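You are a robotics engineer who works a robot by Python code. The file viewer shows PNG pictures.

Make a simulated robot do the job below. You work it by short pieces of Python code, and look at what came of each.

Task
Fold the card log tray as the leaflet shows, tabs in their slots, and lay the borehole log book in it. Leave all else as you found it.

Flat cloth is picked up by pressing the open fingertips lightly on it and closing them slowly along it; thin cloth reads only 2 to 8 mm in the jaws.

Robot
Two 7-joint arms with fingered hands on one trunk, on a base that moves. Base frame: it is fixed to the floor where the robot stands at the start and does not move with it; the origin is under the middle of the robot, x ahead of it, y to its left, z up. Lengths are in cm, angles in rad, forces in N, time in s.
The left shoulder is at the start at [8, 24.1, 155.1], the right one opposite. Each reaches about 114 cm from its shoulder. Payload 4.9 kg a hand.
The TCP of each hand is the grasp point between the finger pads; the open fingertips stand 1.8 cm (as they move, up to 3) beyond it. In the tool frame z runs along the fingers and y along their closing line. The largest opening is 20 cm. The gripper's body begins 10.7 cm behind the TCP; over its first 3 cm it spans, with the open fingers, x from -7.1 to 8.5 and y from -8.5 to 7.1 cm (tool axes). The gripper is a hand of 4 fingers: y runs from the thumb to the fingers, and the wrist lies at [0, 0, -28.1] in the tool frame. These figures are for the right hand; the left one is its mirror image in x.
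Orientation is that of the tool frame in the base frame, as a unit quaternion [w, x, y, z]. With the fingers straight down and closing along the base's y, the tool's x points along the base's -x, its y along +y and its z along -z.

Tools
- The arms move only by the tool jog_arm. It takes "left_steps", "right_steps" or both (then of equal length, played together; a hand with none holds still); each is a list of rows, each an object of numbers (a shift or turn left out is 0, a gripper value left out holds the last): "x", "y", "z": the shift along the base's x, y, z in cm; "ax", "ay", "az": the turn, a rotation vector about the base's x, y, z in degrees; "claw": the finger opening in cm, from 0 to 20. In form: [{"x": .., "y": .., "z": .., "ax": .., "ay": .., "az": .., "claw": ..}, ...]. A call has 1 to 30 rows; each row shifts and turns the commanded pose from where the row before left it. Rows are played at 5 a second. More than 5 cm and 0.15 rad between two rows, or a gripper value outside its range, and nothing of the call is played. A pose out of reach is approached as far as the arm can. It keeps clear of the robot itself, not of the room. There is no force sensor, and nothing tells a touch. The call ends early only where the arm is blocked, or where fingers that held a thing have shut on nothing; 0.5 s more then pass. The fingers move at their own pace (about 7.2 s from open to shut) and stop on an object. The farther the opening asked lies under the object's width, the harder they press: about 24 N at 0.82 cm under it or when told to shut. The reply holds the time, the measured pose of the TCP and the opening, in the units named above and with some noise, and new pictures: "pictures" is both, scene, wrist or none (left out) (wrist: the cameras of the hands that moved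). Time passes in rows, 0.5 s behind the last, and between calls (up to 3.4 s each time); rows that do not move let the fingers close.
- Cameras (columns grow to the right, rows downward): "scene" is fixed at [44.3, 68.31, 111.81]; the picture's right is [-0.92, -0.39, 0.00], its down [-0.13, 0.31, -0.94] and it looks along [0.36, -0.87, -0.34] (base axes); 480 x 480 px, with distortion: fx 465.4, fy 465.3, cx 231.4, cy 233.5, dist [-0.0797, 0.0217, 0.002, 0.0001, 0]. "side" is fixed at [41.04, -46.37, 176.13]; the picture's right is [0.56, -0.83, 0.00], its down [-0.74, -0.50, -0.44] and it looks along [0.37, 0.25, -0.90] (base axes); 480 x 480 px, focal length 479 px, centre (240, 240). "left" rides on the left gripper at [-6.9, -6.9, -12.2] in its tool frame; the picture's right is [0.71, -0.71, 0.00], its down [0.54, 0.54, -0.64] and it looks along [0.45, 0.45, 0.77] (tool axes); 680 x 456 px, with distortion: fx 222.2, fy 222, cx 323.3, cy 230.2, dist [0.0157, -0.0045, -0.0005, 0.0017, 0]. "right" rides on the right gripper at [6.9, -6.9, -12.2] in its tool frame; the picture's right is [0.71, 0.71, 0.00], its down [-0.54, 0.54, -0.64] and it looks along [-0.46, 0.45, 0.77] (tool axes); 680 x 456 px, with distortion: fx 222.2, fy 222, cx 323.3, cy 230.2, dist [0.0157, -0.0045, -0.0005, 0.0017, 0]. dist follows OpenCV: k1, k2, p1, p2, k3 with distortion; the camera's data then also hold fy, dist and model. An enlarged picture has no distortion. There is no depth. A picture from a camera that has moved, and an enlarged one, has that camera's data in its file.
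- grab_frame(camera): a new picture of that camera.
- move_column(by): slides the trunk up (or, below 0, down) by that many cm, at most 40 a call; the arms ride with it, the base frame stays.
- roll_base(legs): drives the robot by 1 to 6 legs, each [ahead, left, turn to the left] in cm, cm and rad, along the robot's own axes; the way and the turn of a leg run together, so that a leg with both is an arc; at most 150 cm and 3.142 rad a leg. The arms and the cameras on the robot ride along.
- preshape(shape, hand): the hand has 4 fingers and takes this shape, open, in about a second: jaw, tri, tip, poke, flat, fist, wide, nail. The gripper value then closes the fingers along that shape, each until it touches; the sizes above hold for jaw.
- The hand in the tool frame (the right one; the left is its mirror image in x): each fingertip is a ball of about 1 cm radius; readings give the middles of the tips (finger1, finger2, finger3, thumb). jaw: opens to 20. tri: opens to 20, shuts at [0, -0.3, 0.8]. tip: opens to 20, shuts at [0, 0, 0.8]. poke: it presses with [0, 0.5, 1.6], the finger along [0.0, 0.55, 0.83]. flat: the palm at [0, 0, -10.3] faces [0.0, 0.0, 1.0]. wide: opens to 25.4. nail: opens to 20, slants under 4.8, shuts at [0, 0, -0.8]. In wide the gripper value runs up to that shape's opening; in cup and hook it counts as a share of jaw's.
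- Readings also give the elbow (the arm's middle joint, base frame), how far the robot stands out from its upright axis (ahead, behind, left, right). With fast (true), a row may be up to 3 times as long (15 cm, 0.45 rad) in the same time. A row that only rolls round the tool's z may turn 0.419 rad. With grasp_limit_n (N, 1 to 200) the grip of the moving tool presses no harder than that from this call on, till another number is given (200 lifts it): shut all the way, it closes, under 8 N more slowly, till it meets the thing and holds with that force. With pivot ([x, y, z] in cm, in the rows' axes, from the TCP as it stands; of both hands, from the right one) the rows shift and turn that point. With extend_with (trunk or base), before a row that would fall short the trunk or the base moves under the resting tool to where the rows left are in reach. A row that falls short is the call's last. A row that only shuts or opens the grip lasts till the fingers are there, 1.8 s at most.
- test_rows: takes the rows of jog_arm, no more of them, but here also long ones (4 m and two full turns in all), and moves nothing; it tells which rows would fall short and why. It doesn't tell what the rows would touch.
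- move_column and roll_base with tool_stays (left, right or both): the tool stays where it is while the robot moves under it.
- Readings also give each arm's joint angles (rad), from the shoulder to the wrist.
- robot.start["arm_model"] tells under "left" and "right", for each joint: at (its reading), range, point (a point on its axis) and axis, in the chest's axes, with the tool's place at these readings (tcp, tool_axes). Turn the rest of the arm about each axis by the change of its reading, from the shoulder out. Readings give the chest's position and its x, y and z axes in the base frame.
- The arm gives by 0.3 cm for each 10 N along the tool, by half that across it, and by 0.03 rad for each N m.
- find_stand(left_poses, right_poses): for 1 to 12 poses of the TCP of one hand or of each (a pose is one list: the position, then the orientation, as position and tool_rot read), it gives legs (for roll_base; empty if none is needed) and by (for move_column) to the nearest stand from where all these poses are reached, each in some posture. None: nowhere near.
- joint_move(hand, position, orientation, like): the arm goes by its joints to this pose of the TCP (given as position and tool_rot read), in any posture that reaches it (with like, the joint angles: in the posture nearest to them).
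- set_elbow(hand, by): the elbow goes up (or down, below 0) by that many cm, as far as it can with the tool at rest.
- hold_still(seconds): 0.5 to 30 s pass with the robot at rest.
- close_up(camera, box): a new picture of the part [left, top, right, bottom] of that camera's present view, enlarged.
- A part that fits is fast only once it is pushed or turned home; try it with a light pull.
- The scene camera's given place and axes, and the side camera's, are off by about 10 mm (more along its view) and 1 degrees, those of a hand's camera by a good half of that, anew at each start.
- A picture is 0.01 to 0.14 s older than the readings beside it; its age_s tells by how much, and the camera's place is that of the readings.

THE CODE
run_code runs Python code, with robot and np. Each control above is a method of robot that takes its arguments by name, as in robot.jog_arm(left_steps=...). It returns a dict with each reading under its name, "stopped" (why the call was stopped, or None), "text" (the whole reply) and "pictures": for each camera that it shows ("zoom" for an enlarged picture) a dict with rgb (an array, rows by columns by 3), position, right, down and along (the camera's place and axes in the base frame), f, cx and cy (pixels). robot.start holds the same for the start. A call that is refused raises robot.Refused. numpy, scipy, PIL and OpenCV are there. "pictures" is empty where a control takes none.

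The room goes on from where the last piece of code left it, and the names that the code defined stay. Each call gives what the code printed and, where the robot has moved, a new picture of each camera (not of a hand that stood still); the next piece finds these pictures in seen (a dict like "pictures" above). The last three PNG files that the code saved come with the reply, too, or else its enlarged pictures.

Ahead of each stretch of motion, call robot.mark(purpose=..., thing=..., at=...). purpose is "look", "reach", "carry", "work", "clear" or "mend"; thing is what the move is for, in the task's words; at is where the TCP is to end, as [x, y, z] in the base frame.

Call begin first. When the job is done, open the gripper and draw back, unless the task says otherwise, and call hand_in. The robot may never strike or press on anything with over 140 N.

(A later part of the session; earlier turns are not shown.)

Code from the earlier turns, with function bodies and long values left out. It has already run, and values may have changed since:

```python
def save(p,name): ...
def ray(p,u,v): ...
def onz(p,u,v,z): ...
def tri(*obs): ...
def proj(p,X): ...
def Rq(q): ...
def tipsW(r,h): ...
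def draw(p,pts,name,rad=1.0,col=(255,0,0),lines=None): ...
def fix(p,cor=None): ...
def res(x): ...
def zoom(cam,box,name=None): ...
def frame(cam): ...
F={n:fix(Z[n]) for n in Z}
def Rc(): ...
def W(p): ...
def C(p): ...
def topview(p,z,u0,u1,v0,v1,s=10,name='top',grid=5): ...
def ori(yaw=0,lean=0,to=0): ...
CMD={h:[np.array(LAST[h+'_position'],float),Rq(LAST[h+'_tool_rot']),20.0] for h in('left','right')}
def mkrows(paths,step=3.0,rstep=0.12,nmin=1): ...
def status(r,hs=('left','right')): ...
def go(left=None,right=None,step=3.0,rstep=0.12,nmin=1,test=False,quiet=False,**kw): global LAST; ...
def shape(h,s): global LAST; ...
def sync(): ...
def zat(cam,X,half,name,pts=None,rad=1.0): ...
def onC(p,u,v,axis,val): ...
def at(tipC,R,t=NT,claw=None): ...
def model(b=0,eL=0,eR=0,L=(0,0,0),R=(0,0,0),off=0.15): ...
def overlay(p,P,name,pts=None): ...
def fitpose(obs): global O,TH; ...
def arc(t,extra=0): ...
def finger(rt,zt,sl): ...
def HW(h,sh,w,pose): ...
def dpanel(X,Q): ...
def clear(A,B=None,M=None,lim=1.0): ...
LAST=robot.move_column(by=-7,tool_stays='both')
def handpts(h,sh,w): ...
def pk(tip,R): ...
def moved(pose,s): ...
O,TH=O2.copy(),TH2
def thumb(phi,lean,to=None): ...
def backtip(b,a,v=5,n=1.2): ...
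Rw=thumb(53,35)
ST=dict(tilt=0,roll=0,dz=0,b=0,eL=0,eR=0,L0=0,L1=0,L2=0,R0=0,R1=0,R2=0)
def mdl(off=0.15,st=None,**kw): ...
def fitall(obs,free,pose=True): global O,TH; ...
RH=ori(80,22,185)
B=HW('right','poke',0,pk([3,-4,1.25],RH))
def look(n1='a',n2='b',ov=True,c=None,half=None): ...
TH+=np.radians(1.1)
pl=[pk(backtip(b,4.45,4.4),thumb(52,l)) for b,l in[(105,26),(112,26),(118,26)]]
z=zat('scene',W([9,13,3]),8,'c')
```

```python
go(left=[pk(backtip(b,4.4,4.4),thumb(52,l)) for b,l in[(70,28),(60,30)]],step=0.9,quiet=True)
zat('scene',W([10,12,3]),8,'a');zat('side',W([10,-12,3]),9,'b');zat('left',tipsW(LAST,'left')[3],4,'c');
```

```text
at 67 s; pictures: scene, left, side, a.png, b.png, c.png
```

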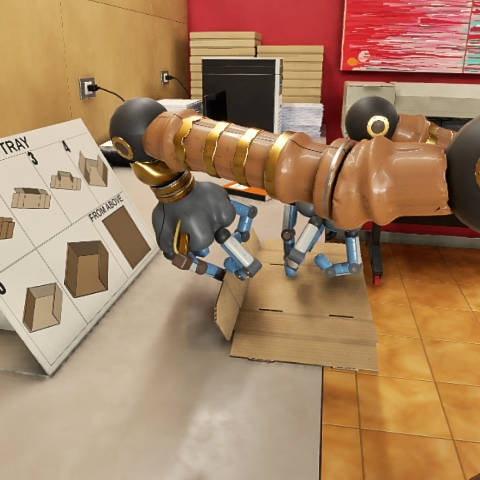

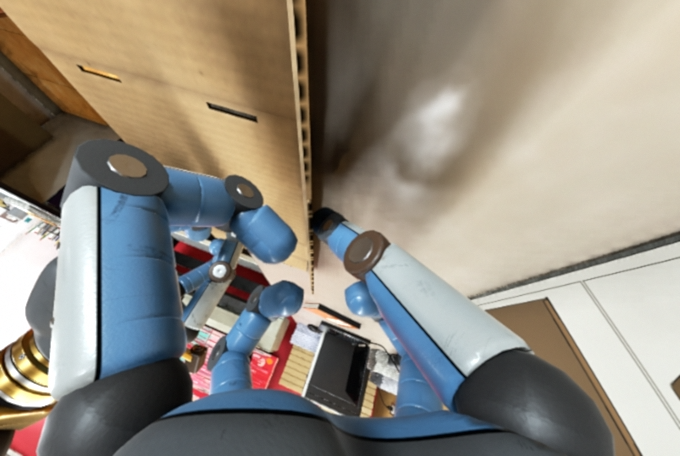

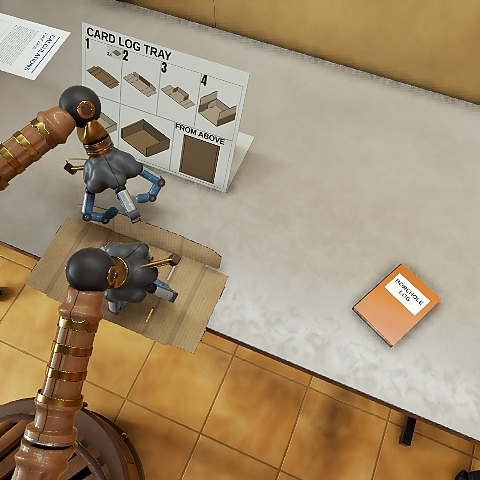

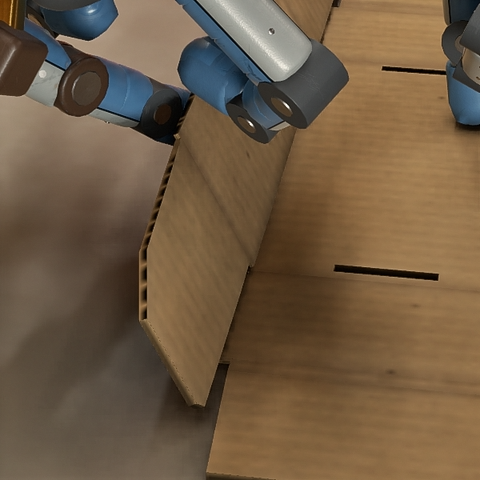

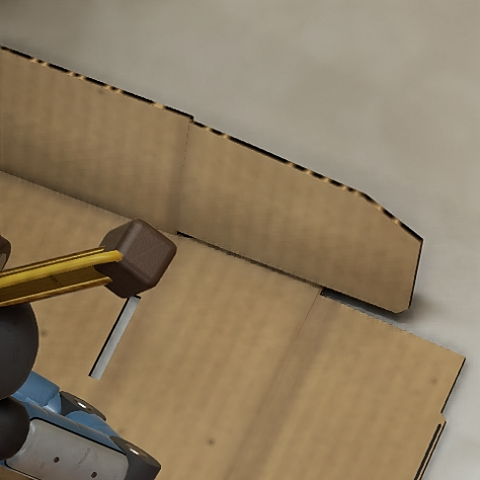

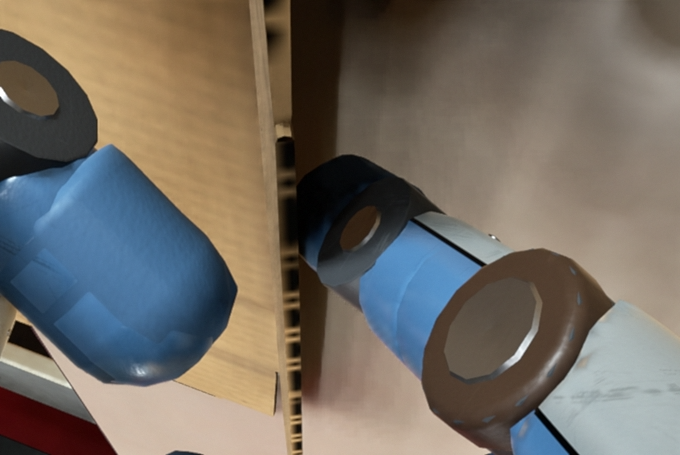

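```python
a,b=F['a'],F['b']
fitall([(a,334,268,'slot11',(1,2)),(a,438,277,'slot11',(0,3)),(b,136,297,'slot-11',(1,2)),(b,94,377,'slot-11',(0,3)),(b,465,357,'R2',10),(b,193,119,'back',1),(b,422,242,'eR',3),(a,147,319,'eL',3),(a,147,250,'eL',2)],['b'])
status(LAST,['left'])
def meas(h): return (np.array(LAST[h+'_position']),Rq(LAST[h+'_tool_rot']))
print(clear(HW('left','poke',0,meas('left')),None,mdl(0)))
zat('right',tipsW(LAST,'left')[3],5,'c');
```

```text
pose [59.44 -1.22 75.03] 12.32 {'b': 61.71} [ 0.6  0.2  0.4  0.5  0.5 -2.1  0.8  0.5  0.5 -1.1  0.5  2.  -0.6  1.4  0.2  0.7 -1.2  1.3]
desk edge [[-2.5403842118182176, 20.386834731018215], [-4.4468345159435785, -29.10652893763842]]
t 66.6 stopped None
left C [13.45  4.57  4.12] err [ 0.05  0.13 -0.03] rot err [ 0.32 -0.2   0.39] w 0.0 q [0.136, 0.609, -0.393, 1.101, 0.735, -1.775, -1.731]
   tipsC [[11.98, 8.16, 7.52], [12.78, 3.78, 9.15], [17.22, 3.99, 7.64], [13.22, 4.32, 3.48]] tool [[-3.39, 0.03, -3.89], [-0.04, 3.39, -3.86], [3.31, 0.1, -3.99], [-0.03, -0.02, 0.73]]
back:th 0.14
at 67 s; pictures: c.png
```

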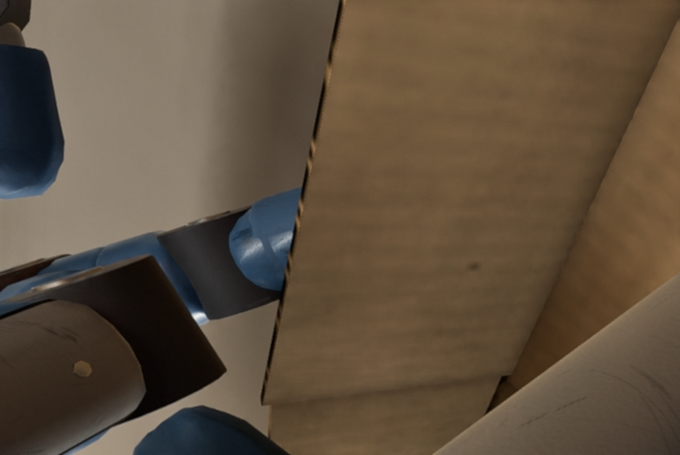

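```python
RH=CMD['right'][1]
hp=[[3,-4,.35],[2,-4.3,.5],[1,-4.6,.6],[0,-5,.7],[-0.5,-5,.7],[-0.5,-5,.7]]
BL=[(80,28,4.5),(100,26,4.5),(115,26,4.45),(130,26,4.4),(141,26,4.4),(151,26,4.4)]
pl=[pk(backtip(b,a,4.4),thumb(56,l)) for b,l,a in BL];pr=[pk(h,RH) for h in hp]
for (b,l,a),p,h in zip(BL,pl,hp):
    B=HW('right','poke',0,pk([h[0],h[1],1.3],RH))
    print(b,clear(HW('left','poke',0,p),B,model(b,off=0),1.5),'|',clear(B,None,model(b,off=0),1.2))
go(left=pl,right=pr,test=True);
```

```text
80 back:th 0.00 | desk:th 0.25
100 back:th -0.00 | desk:th 0.25
115 back:th -0.00 | desk:th 0.25
130 back:th -0.00 | desk:th 0.25
141 back:th 0.00 | desk:th 0.25
151 back:th 0.00 | desk:th 0.25
6 every row is in reach
left fingertips at the last pose, as now bent (base frame): [[62.7, 7.5, 82.7], [64.7, 3.4, 84.2], [69.0, 5.0, 82.7], [65.1, 4.4, 78.5]]
right fingertips at the last pose, as now bent (base frame): [[58.2, -10.1, 79.6], [54.9, -6.6, 78.8], [57.9, -3.3, 80.4], [59.7, -6.2, 75.7]]
at 67 s; pictures: scene, side
```

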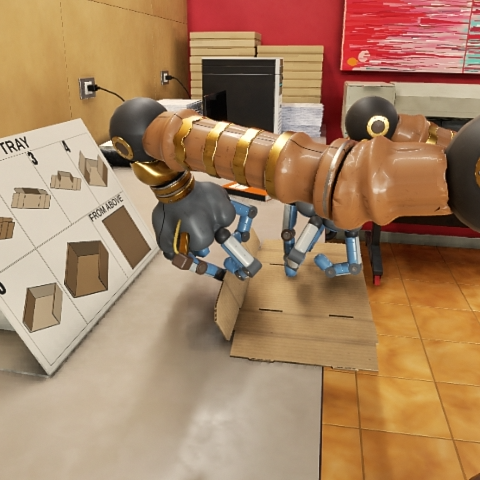

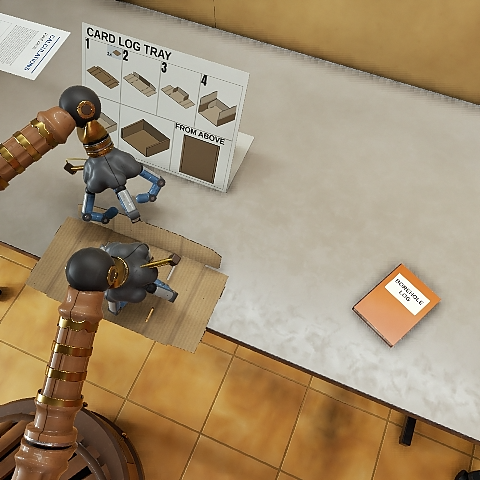

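```python
robot.mark(purpose='work',thing='back wall of the card log tray',at=pl[-1][0].tolist())
go(left=[None,None]+pl[:4],right=[pk([0.7,-4.4,.8],RH),pk([0.4,-4.5,.4],RH)]+[None]*4,step=[0.9,0.6,0.8,0.8,0.6,0.5])
def err(h): return (np.array(LAST[h+'_position'])-CMD[h][0])@Rc()
if np.linalg.norm(err('left'))<0.4:
    go(left=pl[4:],step=0.4);ST['b']=150
else: ST['b']=130
look()
```

```text
t 70.0 stopped None
left C [8.42 4.62 5.12] err [0.15 0.07 0.02] rot err [-0.24 -0.33  0.49] w 0.0 q [0.162, 0.45, -0.412, 1.403, 0.648, -1.834, -1.566]
   tipsC [[6.5, 7.9, 8.6], [7.61, 3.53, 10.08], [12.07, 4.19, 8.77], [8.23, 4.38, 4.46]] tool [[-3.39, 0.03, -3.89], [-0.04, 3.39, -3.86], [3.31, 0.1, -3.99], [-0.03, -0.02, 0.73]]
right C [ 0.14 -4.51  2.11] err [ 0.22 -0.03  1.04] rot err [-0.14 -0.96  0.18] w 0.0 q [0.031, 0.0, -0.389, 1.904, -0.035, -1.499, -2.801]
   tipsC [[-1.95, -7.98, 5.36], [-4.46, -3.92, 4.38], [-0.74, -1.26, 6.0], [0.33, -4.46, 1.41]] tool [[3.46, -0.06, -3.87], [0.04, 3.42, -3.87], [-3.4, -0.01, -3.86], [-0.01, 0.1, 0.72]]
t 71.5 stopped None
left C [7.2  4.61 4.39] err [0.29 0.06 0.25] rot err [-0.09 -0.27  0.46] w 0.0 q [0.168, 0.417, -0.415, 1.431, 0.637, -1.831, -1.567]
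   tipsC [[5.28, 7.88, 7.89], [6.39, 3.51, 9.34], [10.85, 4.17, 8.04], [6.87, 4.17, 3.82]] tool [[-3.39, 0.03, -3.89], [-0.04, 3.39, -3.86], [3.31, 0.1, -3.99], [-0.03, 0.24, 0.75]]
right C [ 0.05 -4.51  1.97] err [ 0.13 -0.03  0.9 ] rot err [-0.14 -0.96  0.18] w 0.0 q [0.031, 0.0, -0.389, 1.904, -0.035, -1.503, -2.8]
   tipsC [[-2.04, -7.98, 5.22], [-4.56, -3.92, 4.24], [-0.83, -1.26, 5.86], [0.3, -4.45, 1.19]] tool [[3.46, -0.06, -3.87], [0.04, 3.42, -3.87], [-3.4, -0.01, -3.86], [-0.03, 0.08, 0.82]]
at 71 s; pictures: scene, right, left, side, a.png, b.png
```

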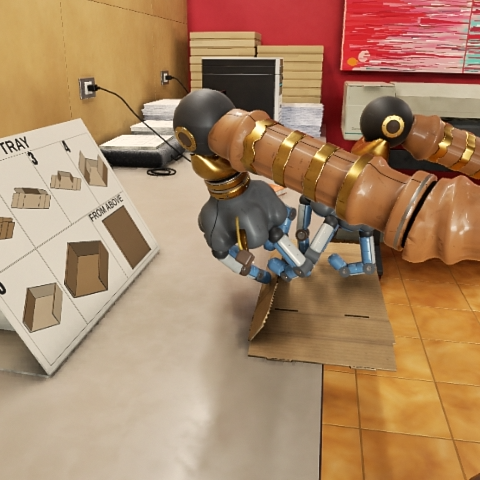

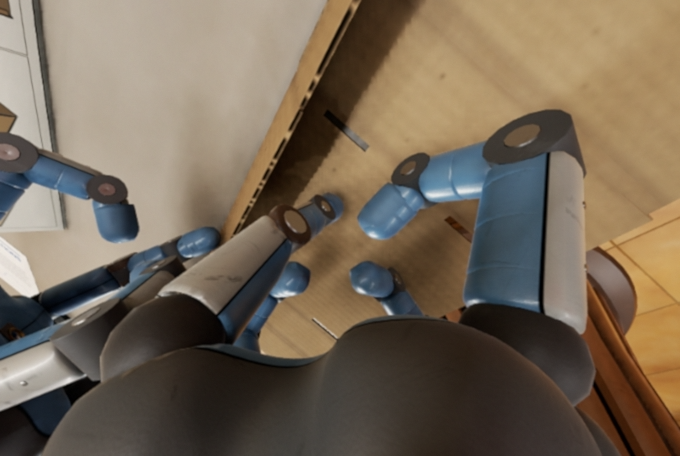

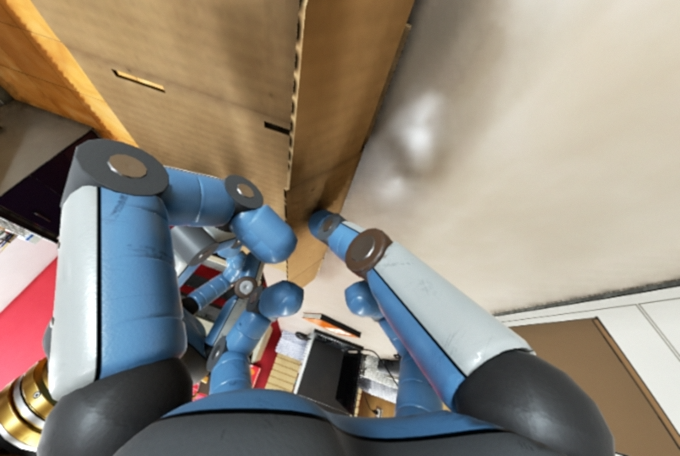

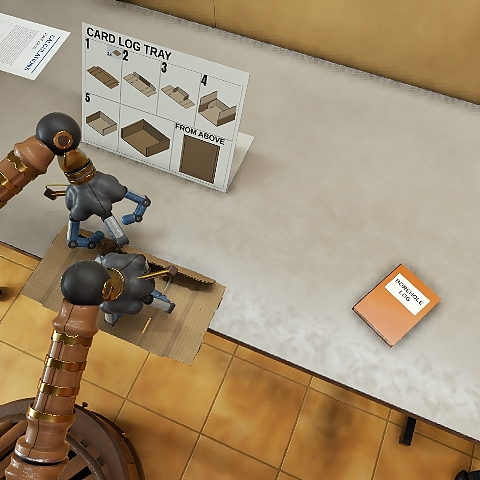

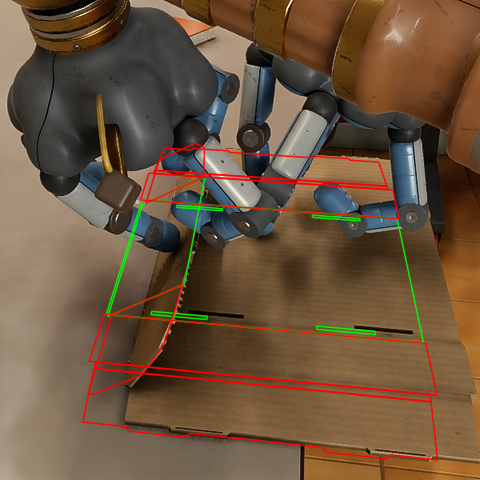

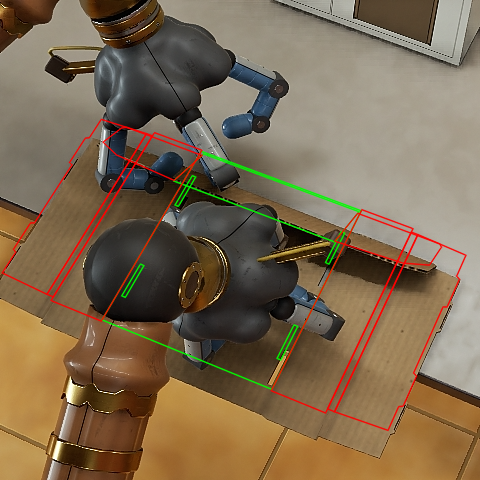

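```python
look(ov=False,c=[-1,0,2]);zat('scene',W([6,12,3]),8,'c');
```

```text
at 71 s; pictures: a.png, b.png, c.png
```

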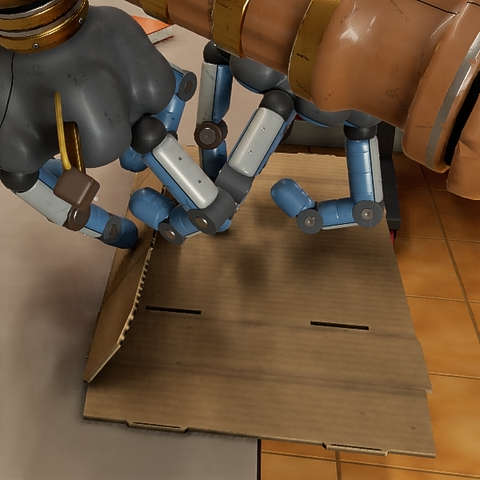

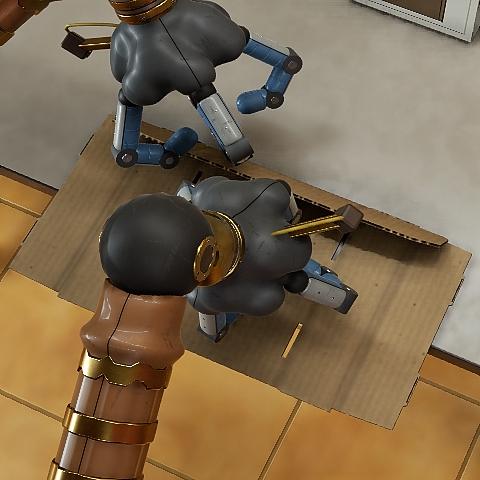

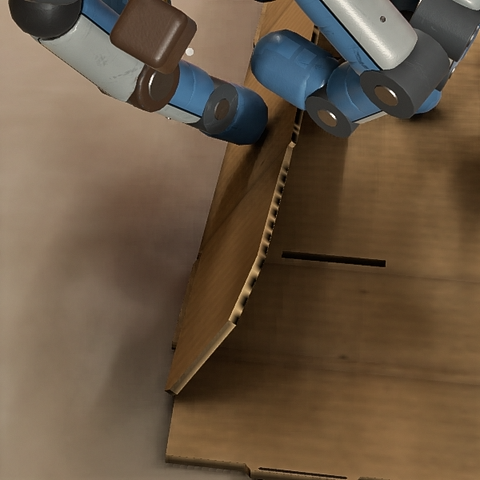

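```python
a,b,c=F['a'],F['b'],F['c']
fitall([(c,282,254,'slot11',(1,2)),(c,385,263.5,'slot11',(0,3)),(a,369,327.5,'slot1-1',(1,2)),(b,285,357,'slot-1-1',(1,2)),(b,301,324,'slot-1-1',(0,3)),(b,471,252,'R2',10),(b,392,428,'R2',1),(b,110,114,'L2',10),(c,237,323,'eL',3),(c,295,143,'eL',1)],['b','eL'])
status(LAST)
```

```text
pose [57.15 -2.29 75.03] 12.01 {'b': 122.05, 'eL': 0.26} [ 1.5 -0.4  1.3 -0.5  0.   0.1  0.1  0.3  1.3 -0.5  1.9  1.2  1.6  1.8 -0.   0.2 -0.8  1.3 -2.5  3.4]
desk edge [[-0.18568655125609246, 20.948467848737298], [-1.8208393942067926, -28.554601502366477]]
t 71.5 stopped None
left C [9.64 5.22 4.39] err [0.29 0.07 0.25] rot err [-0.09 -0.27  0.46] w 0.0 q [0.168, 0.417, -0.415, 1.431, 0.637, -1.831, -1.567]
   tipsC [[7.7, 8.49, 7.89], [8.84, 4.12, 9.34], [13.3, 4.8, 8.04], [9.32, 4.78, 3.82]] tool [[-3.39, 0.03, -3.89], [-0.04, 3.39, -3.86], [3.31, 0.1, -3.99], [-0.03, 0.24, 0.75]]
right C [ 2.54 -3.93  1.97] err [ 0.13 -0.03  0.9 ] rot err [-0.14 -0.96  0.18] w 0.0 q [0.031, 0.0, -0.389, 1.904, -0.035, -1.503, -2.8]
   tipsC [[0.47, -7.42, 5.22], [-2.07, -3.37, 4.24], [1.65, -0.69, 5.86], [2.79, -3.87, 1.19]] tool [[3.46, -0.06, -3.87], [0.04, 3.42, -3.87], [-3.4, -0.01, -3.86], [-0.03, 0.08, 0.82]]
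at 71 s; pictures: none, as the robot has not moved
```

```python
d=Rc()@np.array([4.5,0.5,0]);Ob=O.copy()
pl=[];pr=[];p0=CMD['right'][0].copy()
for s,b,a in[(0.3,122,3.9),(0.65,125,4.2),(1,132,4.3)]:
    O=Ob+d*s;pl.append(pk(backtip(b,a,4.6),thumb(56,26)));pr.append((p0+d*s,None,None))
robot.mark(purpose='mend',thing='card log tray blank',at=pr[-1][0].tolist())
go(left=pl,right=pr,step=0.6)
ST.update(b=130,eL=0);look();z=zat('scene',W([8,12,3]),8,'c')
```

```text
t 73.8 stopped None
left C [8.19 4.62 5.02] err [ 0.   -0.12  0.06] rot err [ 0.27 -0.2   0.11] w 0.0 q [0.154, 0.501, -0.41, 1.321, 0.654, -1.815, -1.593]
   tipsC [[6.3, 7.89, 8.54], [7.39, 3.5, 9.97], [11.85, 4.14, 8.66], [7.92, 4.29, 4.33]] tool [[-3.39, 0.03, -3.89], [-0.04, 3.39, -3.86], [3.31, 0.1, -3.99], [-0.04, 0.09, 0.81]]
right C [ 2.08 -3.77  2.1 ] err [-0.33  0.13  1.03] rot err [ 0.02 -0.3   0.05] w 0.0 q [0.012, 0.105, -0.4, 1.794, -0.007, -1.504, -2.758]
   tipsC [[0.05, -7.26, 5.36], [-2.49, -3.2, 4.42], [1.24, -0.53, 6.01], [2.84, -3.82, 1.34]] tool [[3.46, -0.06, -3.87], [0.04, 3.42, -3.87], [-3.4, -0.01, -3.86], [-0.01, -0.42, 0.99]]
at 74 s; pictures: scene, right, left, side, a.png, b.png, c.png
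```

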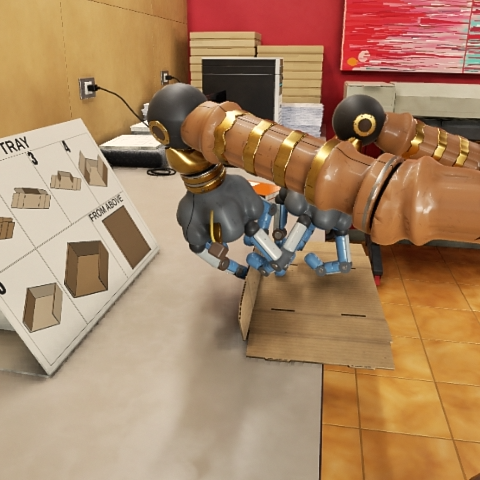

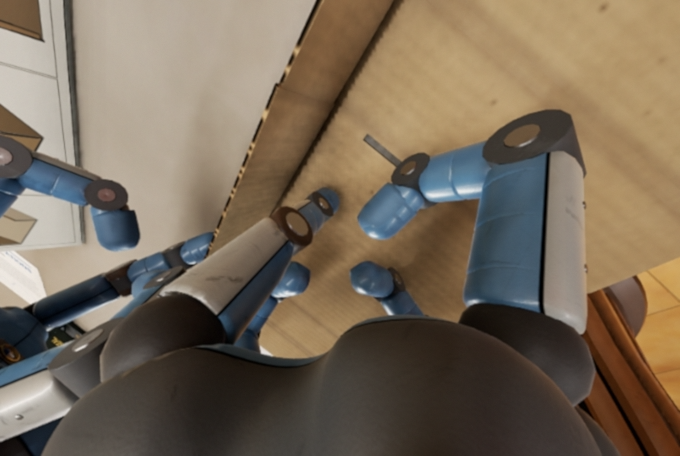

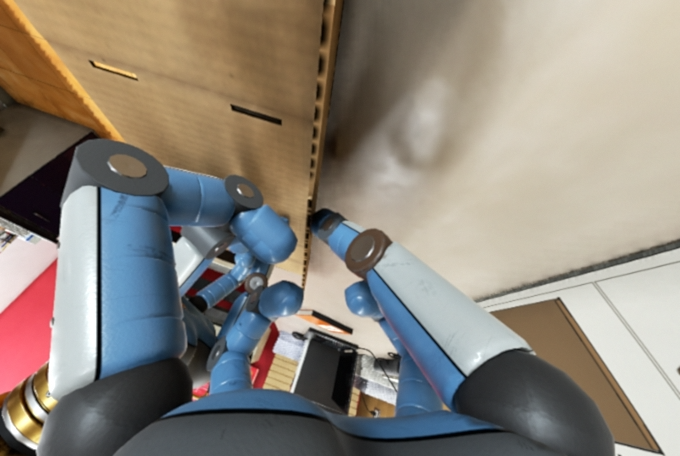

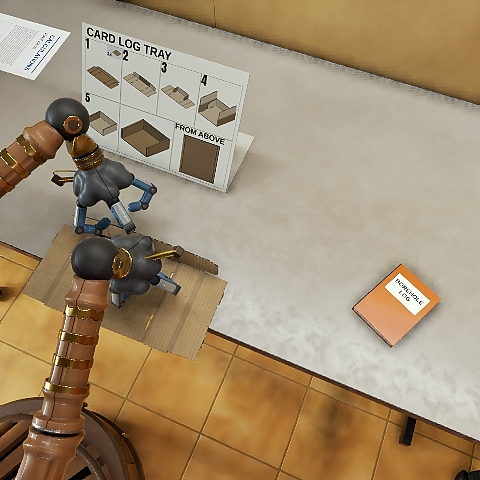

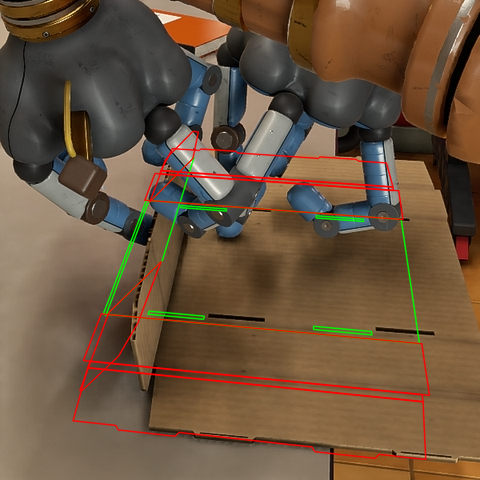

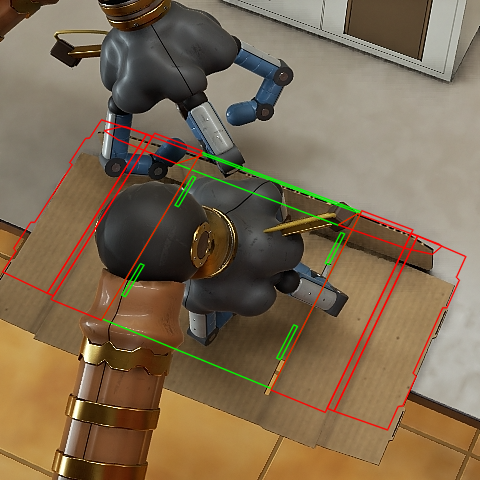

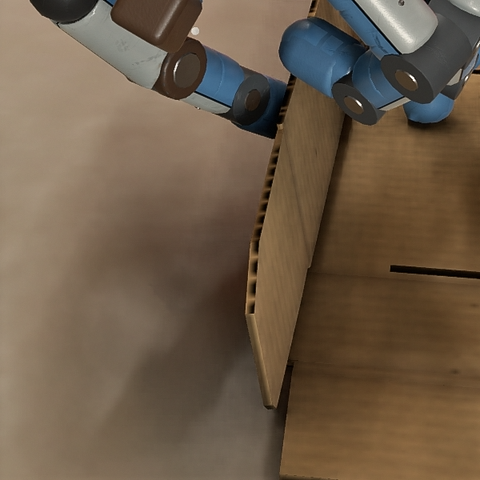

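```python
O=Ob+d*0.08;ST['b']=78
a,b,c=F['a'],F['b'],F['c']
fitall([(c,390,269,'slot11',(1,2)),(a,434,333,'slot1-1',(1,2)),(b,268,393,'slot-1-1',(1,2)),(b,378,466,'R2',1),(c,255,314,'eL',3)],['b'])
d=Rc()@np.array([3.8,0,0]);Ob=O.copy()
Rl=thumb(62,26);RH=ori(80,26,172)
pl=[pk([16.5,8.5,3.2],Rl),pk([17,9,3.2],Rl)];pr=[pk([7,-2.8,1.5],CMD['right'][1]),pk([9.3,0,1.6],RH)]
print(clear(HW('left','poke',0,pl[-1]),HW('right','poke',0,pr[-1]),model(58,off=0),2))
O=Ob+d
pl+=[pk([16.5,9,3.2],Rl),None,None];pr+=[pk([9.5,0,1.6],RH),pk([2.2,-3.2,1.9],RH),pk([2.0,-3.3,0.4],RH)]
r=go(left=pl,right=pr,test=True)
if 'every row' in r['text']:
    robot.mark(purpose='mend',thing='card log tray blank',at=pr[-1][0].tolist())
    go(left=pl,right=pr,step=[1.5,1.2,0.8,2.5,0.4]);ST['b']=58
    look(ov=False);zat('scene',W([10,12,3]),8,'c');
```

```text
pose [57.87 -2.09 75.03] 13.23 {'b': 80.12} [-0.1 -0.8  0.2  0.7 -1.2  1.1  0.7 -1.1  0.   0. ]
desk edge [[-0.48470000955016435, 20.91372280104395], [-3.176034628362301, -28.543170732310774]]
eL:f1 0.42
10 every row is in reach
left fingertips at the last pose, as now bent (base frame): [[72.8, 14.0, 82.6], [75.3, 10.2, 84.0], [79.4, 12.3, 82.6], [75.6, 11.1, 78.4]]
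right fingertips at the last pose, as now bent (base frame): [[62.2, -7.7, 79.5], [58.9, -4.3, 78.1], [61.7, -0.8, 79.7], [64.4, -4.0, 75.4]]
t 78.2 stopped None
left C [16.56  9.24  4.05] err [-0.02  0.09  0.04] rot err [ 0.21 -0.15  0.16] w 0.0 q [0.182, 0.628, -0.36, 1.077, 0.66, -1.712, -1.635]
   tipsC [[14.33, 12.3, 7.56], [15.88, 8.05, 9.0], [20.25, 9.15, 7.69], [16.4, 8.9, 3.38]] tool [[-3.39, 0.03, -3.89], [-0.04, 3.39, -3.86], [3.31, 0.1, -3.99], [0.02, 0.05, 0.77]]
right C [ 1.49 -3.22  1.87] err [0.01 0.   0.84] rot err [ 0.05 -0.64  0.3 ] w 0.0 q [0.002, 0.052, -0.431, 1.827, -0.127, -1.431, -2.779]
   tipsC [[-0.75, -6.41, 5.29], [-3.25, -2.5, 3.8], [0.34, 0.36, 5.39], [1.86, -3.29, 1.15]] tool [[3.46, -0.06, -3.87], [0.04, 3.42, -3.87], [-3.4, -0.01, -3.86], [0.02, -0.02, 0.81]]
at 78 s; pictures: scene, right, left, side, a.png, b.png, c.png
```

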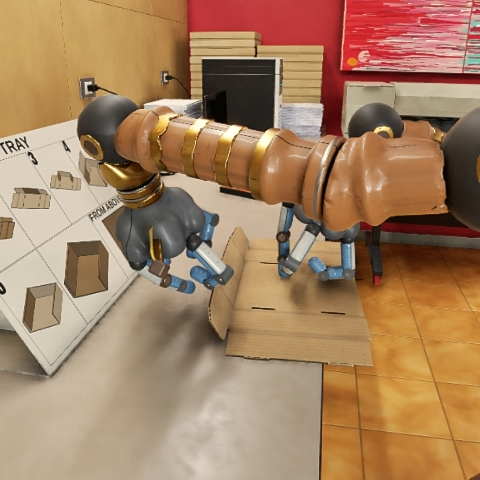

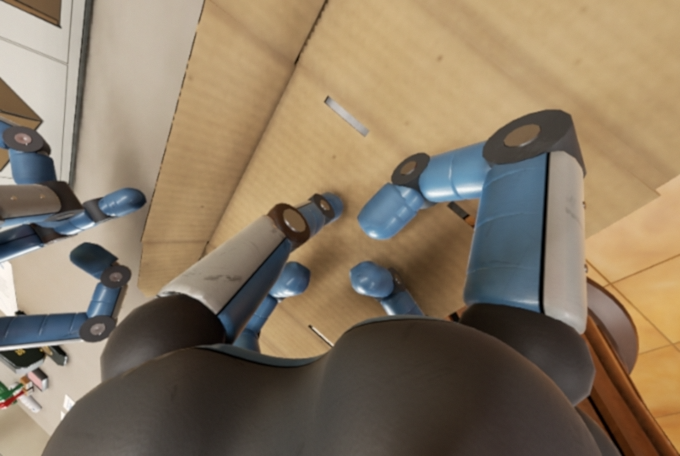

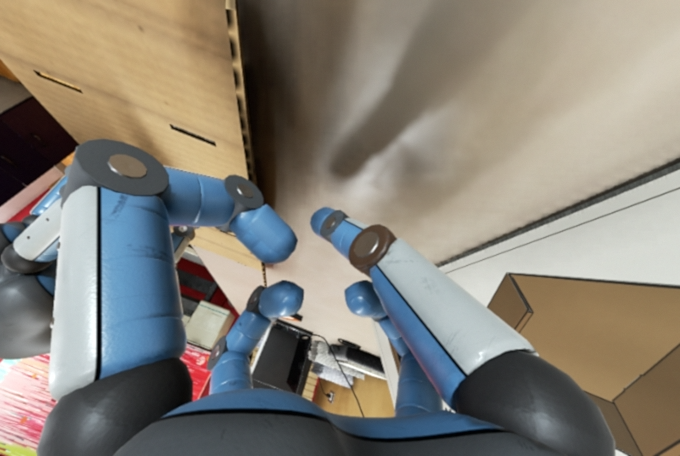

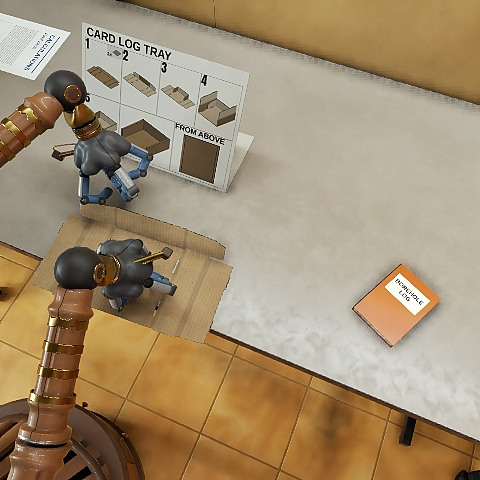

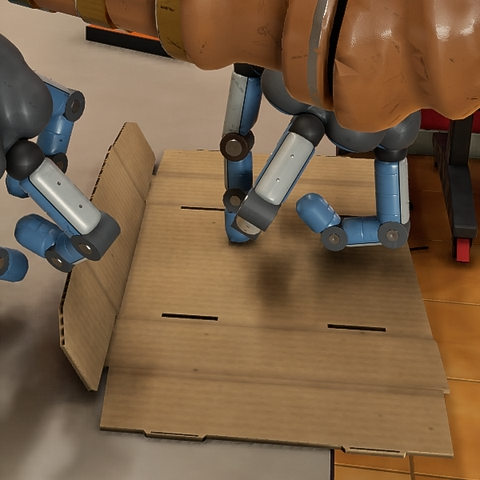

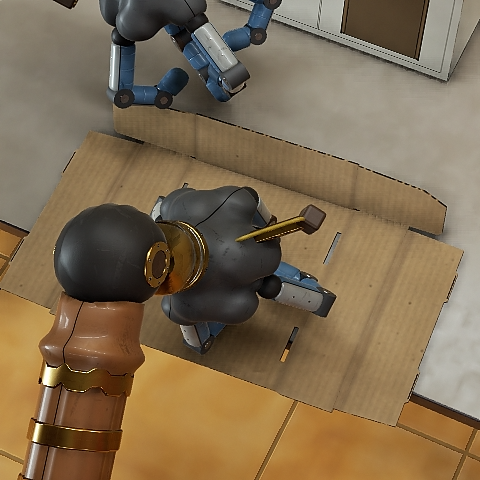

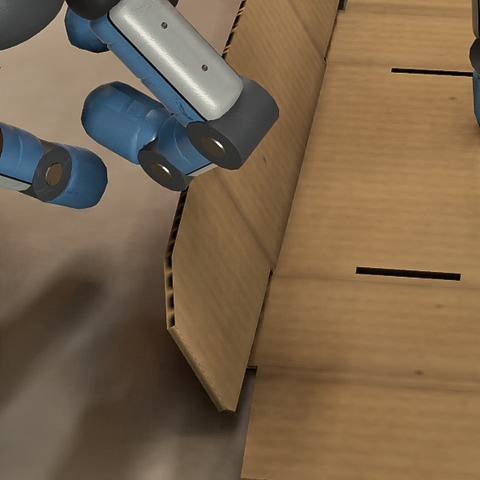

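```python
a,b,c=F['a'],F['b'],F['c']
fitall([(c,356,270,'slot11',(1,2)),(c,460,277,'slot11',(0,3)),(a,386,329.5,'slot1-1',(1,2)),(b,283,361,'slot-1-1',(1,2)),(b,339,232,'slot-11',(1,2)),(b,395,425,'R2',1),(b,464,251,'R2',10),(b,90,130,'L2',10),(c,175,325,'eL',3),(b,358,165,'back',1),(b,445,207,'eR',3)],['b'])
status(LAST)
```

```text
pose [61.1  -1.39 75.03] 14.92 {'b': 61.17} [-0.3  0.6 -0.3  0.5 -0.7  0.5 -0.6 -0.4  0.7  0.5  0.6  1.  -0.  -1.1  0.3  0.2  0.5  1.4  1.2  0.9  1.4  1.1]
desk edge [[-3.173001870593231, 21.0768575465054], [-7.32089804711589, -28.27922168704788]]
t 78.2 stopped None
left C [17.32  8.8   4.05] err [-0.02  0.09  0.04] rot err [ 0.21 -0.16  0.16] w 0.0 q [0.182, 0.628, -0.36, 1.077, 0.66, -1.712, -1.635]
   tipsC [[15.18, 11.92, 7.56], [16.6, 7.62, 9.0], [21.0, 8.6, 7.69], [17.15, 8.46, 3.38]] tool [[-3.39, 0.03, -3.89], [-0.04, 3.39, -3.86], [3.31, 0.1, -3.99], [0.02, 0.05, 0.77]]
right C [ 1.88 -3.21  1.87] err [0.01 0.   0.84] rot err [ 0.03 -0.64  0.3 ] w 0.0 q [0.002, 0.052, -0.431, 1.827, -0.127, -1.431, -2.779]
   tipsC [[-0.45, -6.34, 5.29], [-2.83, -2.36, 3.8], [0.84, 0.39, 5.39], [2.26, -3.29, 1.15]] tool [[3.46, -0.06, -3.87], [0.04, 3.42, -3.87], [-3.4, -0.01, -3.86], [0.02, -0.02, 0.81]]
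at 78 s; pictures: none, as the robot has not moved
```

```python
BL=[(58,29,4.4),(80,28,4.5),(100,27,4.5),(115,27,4.45),(128,28,4.4),(138,30,4.4),(146,31,4.4),(154,32,4.4)]
pl=[pk(backtip(b,a,4.8),thumb(56,l)) for b,l,a in BL]
B=HW('right','poke',0,meas('right'))
for (b,l,a),p in zip(BL,pl): print(b,clear(HW('left','poke',0,p),B,model(b,off=0),1.5),'|',clear(B,None,model(b,off=0),1.2))
r=go(left=pl,test=True)
if 'every row' in r['text']:
    robot.mark(purpose='work',thing='back wall of the card log tray',at=pl[-1][0].tolist())
    go(left=pl[:6],step=[1.6,0.9,0.8,0.6,0.5,0.4]);ST['b']=135;look();z=zat('scene',W([8,12,3]),8,'c');overlay(z,mdl(),'c')
```

```text
58 back:f1 1.45, back:th 0.00, eL:th 1.46 | desk:f2 0.70, desk:th 0.19
80 back:th -0.00 | desk:f2 0.70, desk:th 0.19
100 back:th 0.00 | desk:f2 0.70, desk:th 0.19
115 back:th -0.00 | desk:f2 0.70, desk:th 0.19
128 back:th -0.00 | desk:f2 0.70, desk:th 0.19
138 other:f2 1.37, back:th -0.00 | desk:f2 0.70, desk:th 0.19
146 other:f2 1.12, back:th -0.00 | desk:f2 0.70, desk:th 0.19
154 other:f2 1.00, back:th 0.00 | desk:f2 0.70, desk:th 0.19, back:th 1.15
9 every row is in reach
left fingertips at the last pose, as now bent (base frame): [[63.9, 8.2, 82.3], [66.1, 4.4, 84.1], [70.3, 6.0, 82.3], [66.3, 4.8, 78.3]]
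t 81.9 stopped None
left C [7.72 4.99 4.87] err [-0.02  0.    0.09] rot err [-0.06 -0.22  0.43] w 0.0 q [0.164, 0.456, -0.368, 1.356, 0.696, -1.812, -1.571]
   tipsC [[5.95, 8.47, 8.24], [7.11, 4.18, 9.91], [11.52, 4.75, 8.39], [7.29, 4.4, 4.7]] tool [[-3.39, 0.03, -3.89], [-0.04, 3.39, -3.86], [3.31, 0.1, -3.99], [-0.04, 0.55, 0.51]]
right C [ 1.84 -3.21  1.86] err [-0.03  0.    0.83] rot err [ 0.03 -0.64  0.3 ] w 0.0 q [0.0, 0.052, -0.431, 1.829, -0.129, -1.431, -2.779]
   tipsC [[-0.49, -6.34, 5.28], [-2.87, -2.36, 3.79], [0.8, 0.39, 5.38], [2.21, -3.29, 1.14]] tool [[3.46, -0.06, -3.87], [0.04, 3.42, -3.87], [-3.4, -0.01, -3.86], [0.02, -0.02, 0.81]]
at 82 s; pictures: scene, left, side, a.png, b.png, c.png
```

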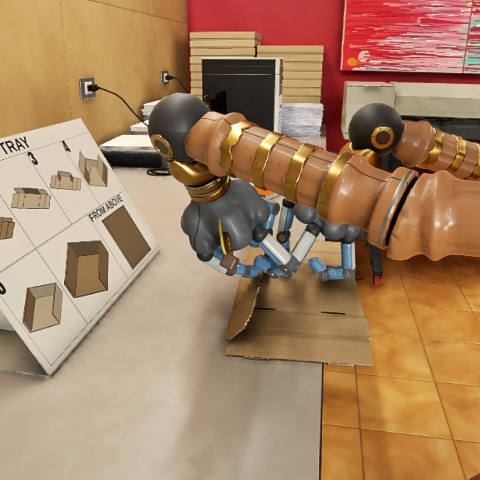

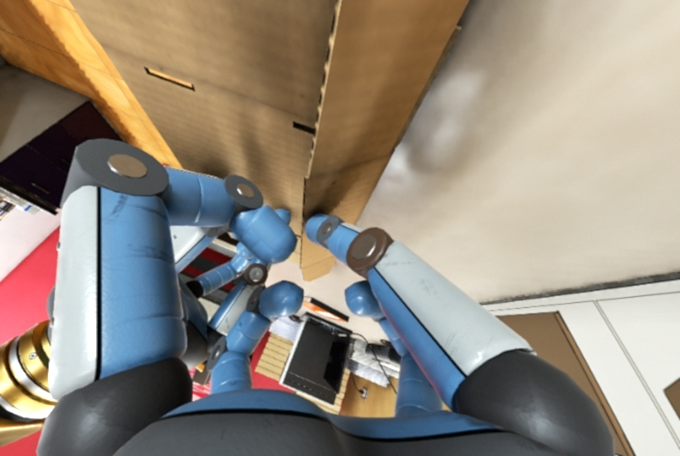

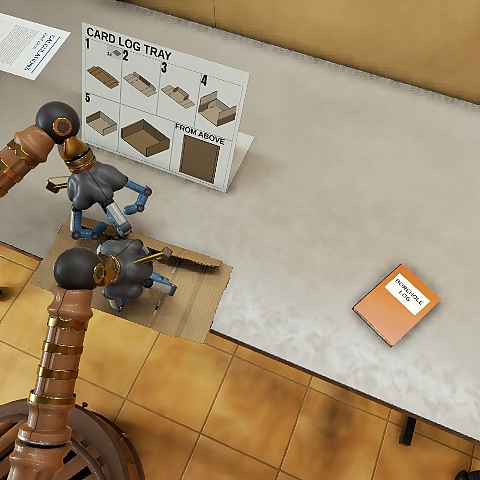

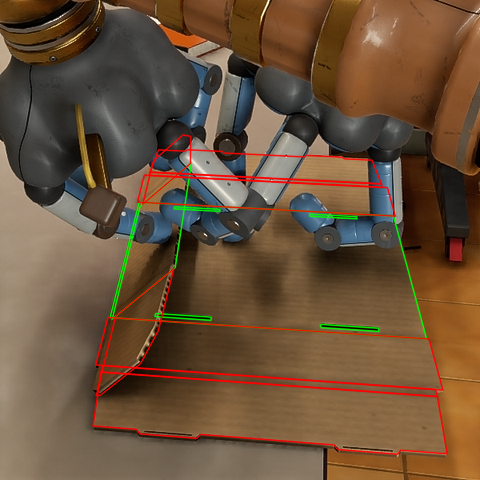

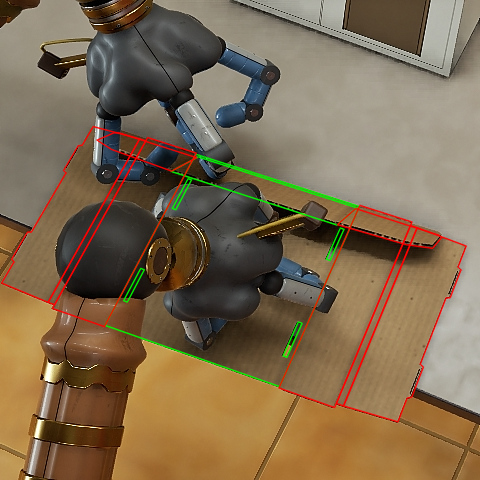

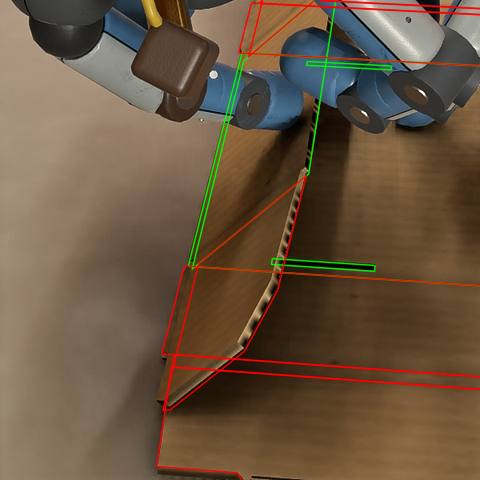

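```python
BL=[(146,26,4.2,5.4),(152,23,4.1,6),(159,20,4.1,6.5)]
pl=[pk(backtip(b,a,v),thumb(56,l)) for b,l,a,v in BL]
for (b,l,a,v),p in zip(BL,pl): print(b,clear(HW('left','poke',0,p),B,model(b,off=0),1.5))
go(left=pl,step=0.4);ST['b']=150;z=zat('scene',W([8,12,3]),8,'c');overlay(z,mdl(),'c');z=zat('side',W([8,-12,3]),9,'b');overlay(z,mdl(),'b')
```

```text
146 other:f2 1.07, back:th 0.00
152 other:f2 1.09, back:th 0.00
159 other:f2 1.21, back:th -0.00
t 83.8 stopped None
left C [7.2  6.32 4.42] err [ 0.47 -0.25  0.86] rot err [-0.67 -0.44  0.61] w 0.0 q [0.175, 0.412, -0.428, 1.47, 0.539, -1.831, -1.525]
   tipsC [[5.05, 9.31, 8.03], [6.1, 4.84, 9.22], [10.63, 5.6, 8.24], [6.88, 5.77, 4.21]] tool [[-3.39, 0.03, -3.89], [-0.04, 3.39, -3.86], [3.31, 0.1, -3.99], [0.04, 0.52, 0.42]]
right C [ 2.04 -3.18  1.9 ] err [0.16 0.03 0.87] rot err [ 0.07 -0.75  0.39] w 0.0 q [0.0, 0.054, -0.431, 1.826, -0.127, -1.431, -2.779]
   tipsC [[-0.3, -6.32, 5.32], [-2.68, -2.34, 3.82], [0.98, 0.42, 5.42], [2.14, -3.15, 1.15]] tool [[3.46, -0.06, -3.87], [0.04, 3.42, -3.87], [-3.4, -0.01, -3.86], [-0.04, 0.25, 0.71]]
at 84 s; pictures: scene, left, side, c.png, b.png
```

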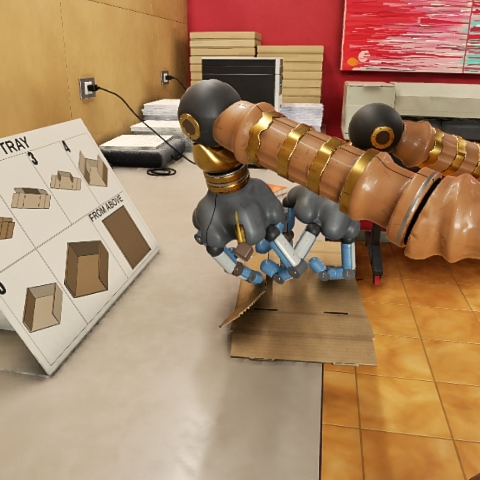

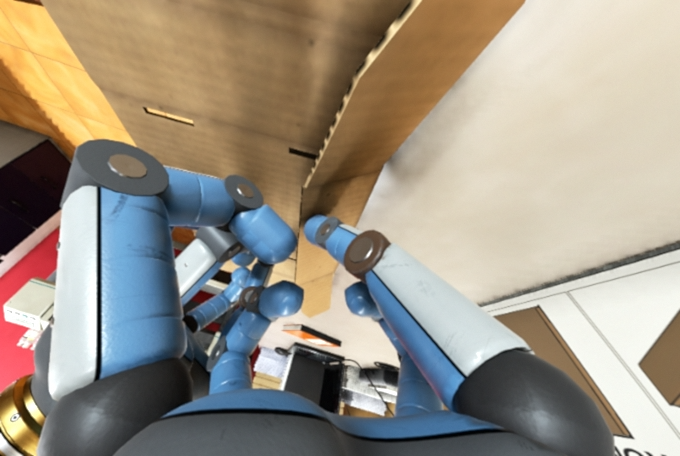

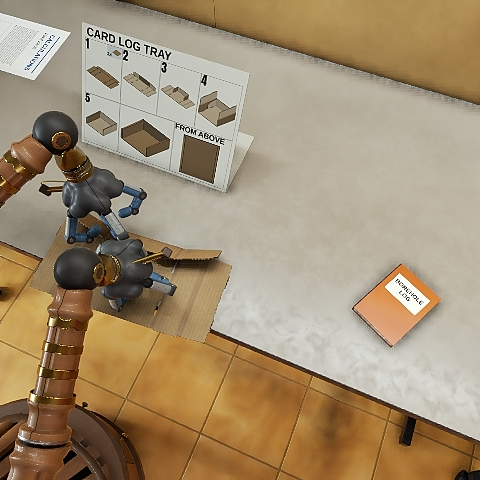

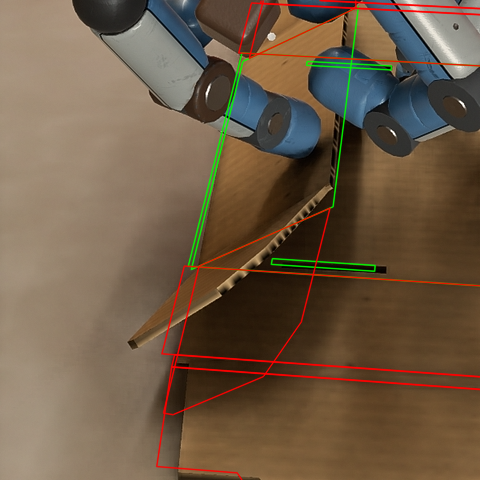

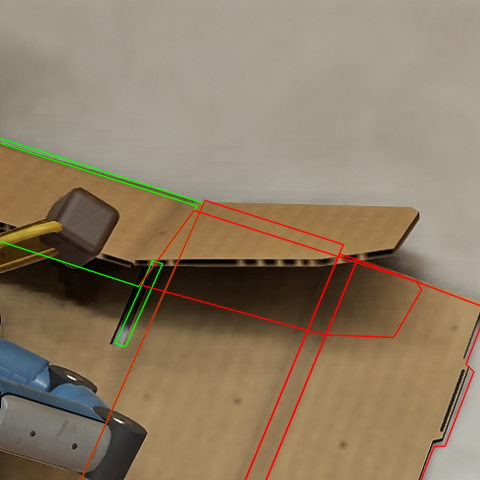

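```python
BL=[(135,22,4.5,6.5),(110,24,4.5,6.5),(85,26,4.5,6.8),(58,28,4.5,7.5)]
pl=[pk(backtip(b,a,v),thumb(56,l)) for b,l,a,v in BL]
robot.mark(purpose='clear',thing='back wall of the card log tray',at=pl[-1][0].tolist())
go(left=pl,step=1.0);look(ov=False);z=zat('scene',W([10,12,3]),8,'c')
```

```text
t 86.6 stopped None
left C [13.49  7.77  4.2 ] err [-0.1   0.1   0.07] rot err [ 0.3  -0.03 -0.06] w 0.0 q [0.18, 0.571, -0.361, 1.168, 0.681, -1.772, -1.665]
   tipsC [[11.69, 11.14, 7.67], [12.79, 6.78, 9.19], [17.23, 7.37, 7.77], [13.26, 7.46, 3.53]] tool [[-3.39, 0.03, -3.89], [-0.04, 3.39, -3.86], [3.31, 0.1, -3.99], [-0.02, 0.03, 0.77]]
right C [ 1.79 -3.01  1.83] err [-0.08  0.2   0.8 ] rot err [ 0.01 -0.66  0.38] w 0.0 q [0.0, 0.051, -0.431, 1.831, -0.127, -1.433, -2.779]
   tipsC [[-0.54, -6.15, 5.25], [-2.92, -2.16, 3.76], [0.75, 0.59, 5.34], [2.27, -3.15, 1.11]] tool [[3.46, -0.06, -3.87], [0.04, 3.42, -3.87], [-3.4, -0.01, -3.86], [0.05, -0.12, 0.86]]
at 87 s; pictures: scene, left, side, a.png, b.png, c.png
```

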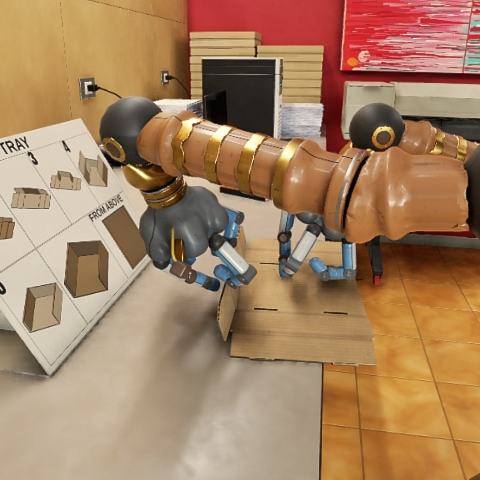

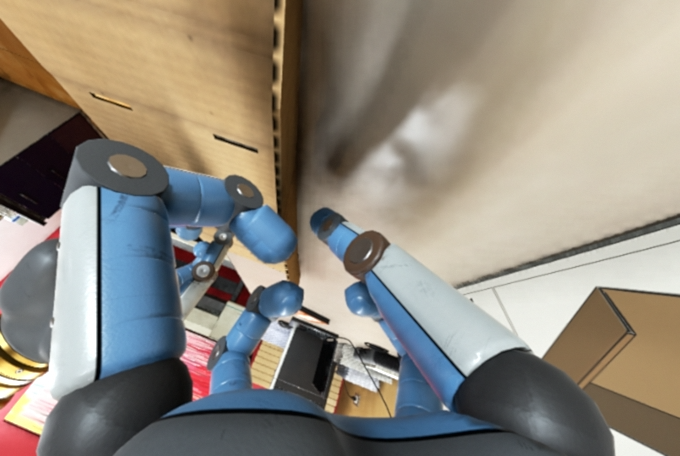

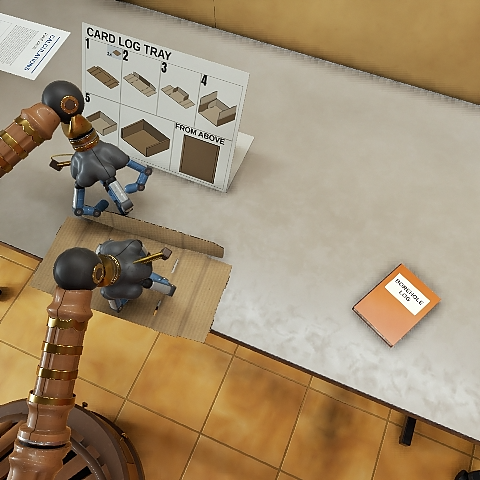

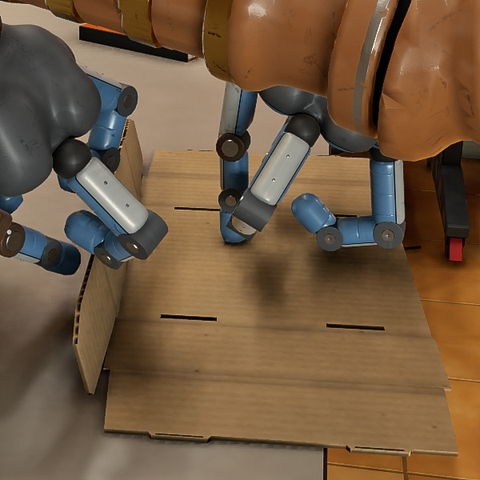

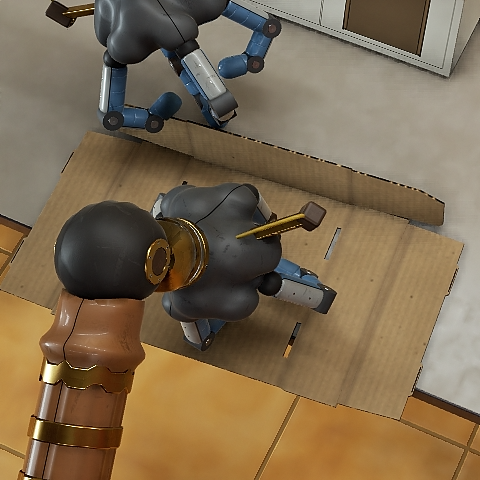

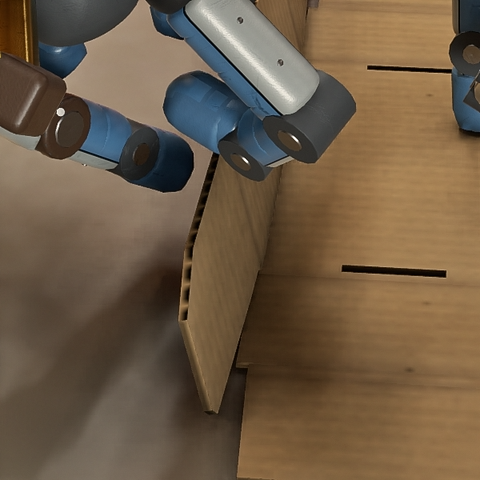

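```python
a,b,c=F['a'],F['b'],F['c'];ST['b']=75
fitall([(c,342,268,'slot11',(1,2)),(c,446,274,'slot11',(0,3)),(a,384,329,'slot1-1',(1,2)),(b,286,358,'slot-1-1',(1,2)),(b,339,228,'slot-11',(1,2)),(b,399,420,'R2',1),(b,464,243,'R2',10),(b,89,131,'L2',10),(c,187,319,'eL',3),(c,216,409,'eL',4),(b,356,170,'back',1),(b,443,201,'eR',3)],['b','eL','eR'])
```

```text
pose [60.88 -1.44 75.03] 15.93 {'b': 74.17, 'eL': -1.7, 'eR': -5.13} [-0.2 -0.2 -0.3 -0.2 -0.1 -0.2 -0.6 -0.8  1.2  0.4  0.6  0.4  0.6  0.8 -0.4 -0.8  0.1  1.2  0.2  0.7 -2.1 -0.3  3.1  1.1]
desk edge [[-2.5762676923592323, 21.121182058758336], [-7.590840464136554, -28.154386531736378]]
at 87 s; pictures: none, as the robot has not moved
```

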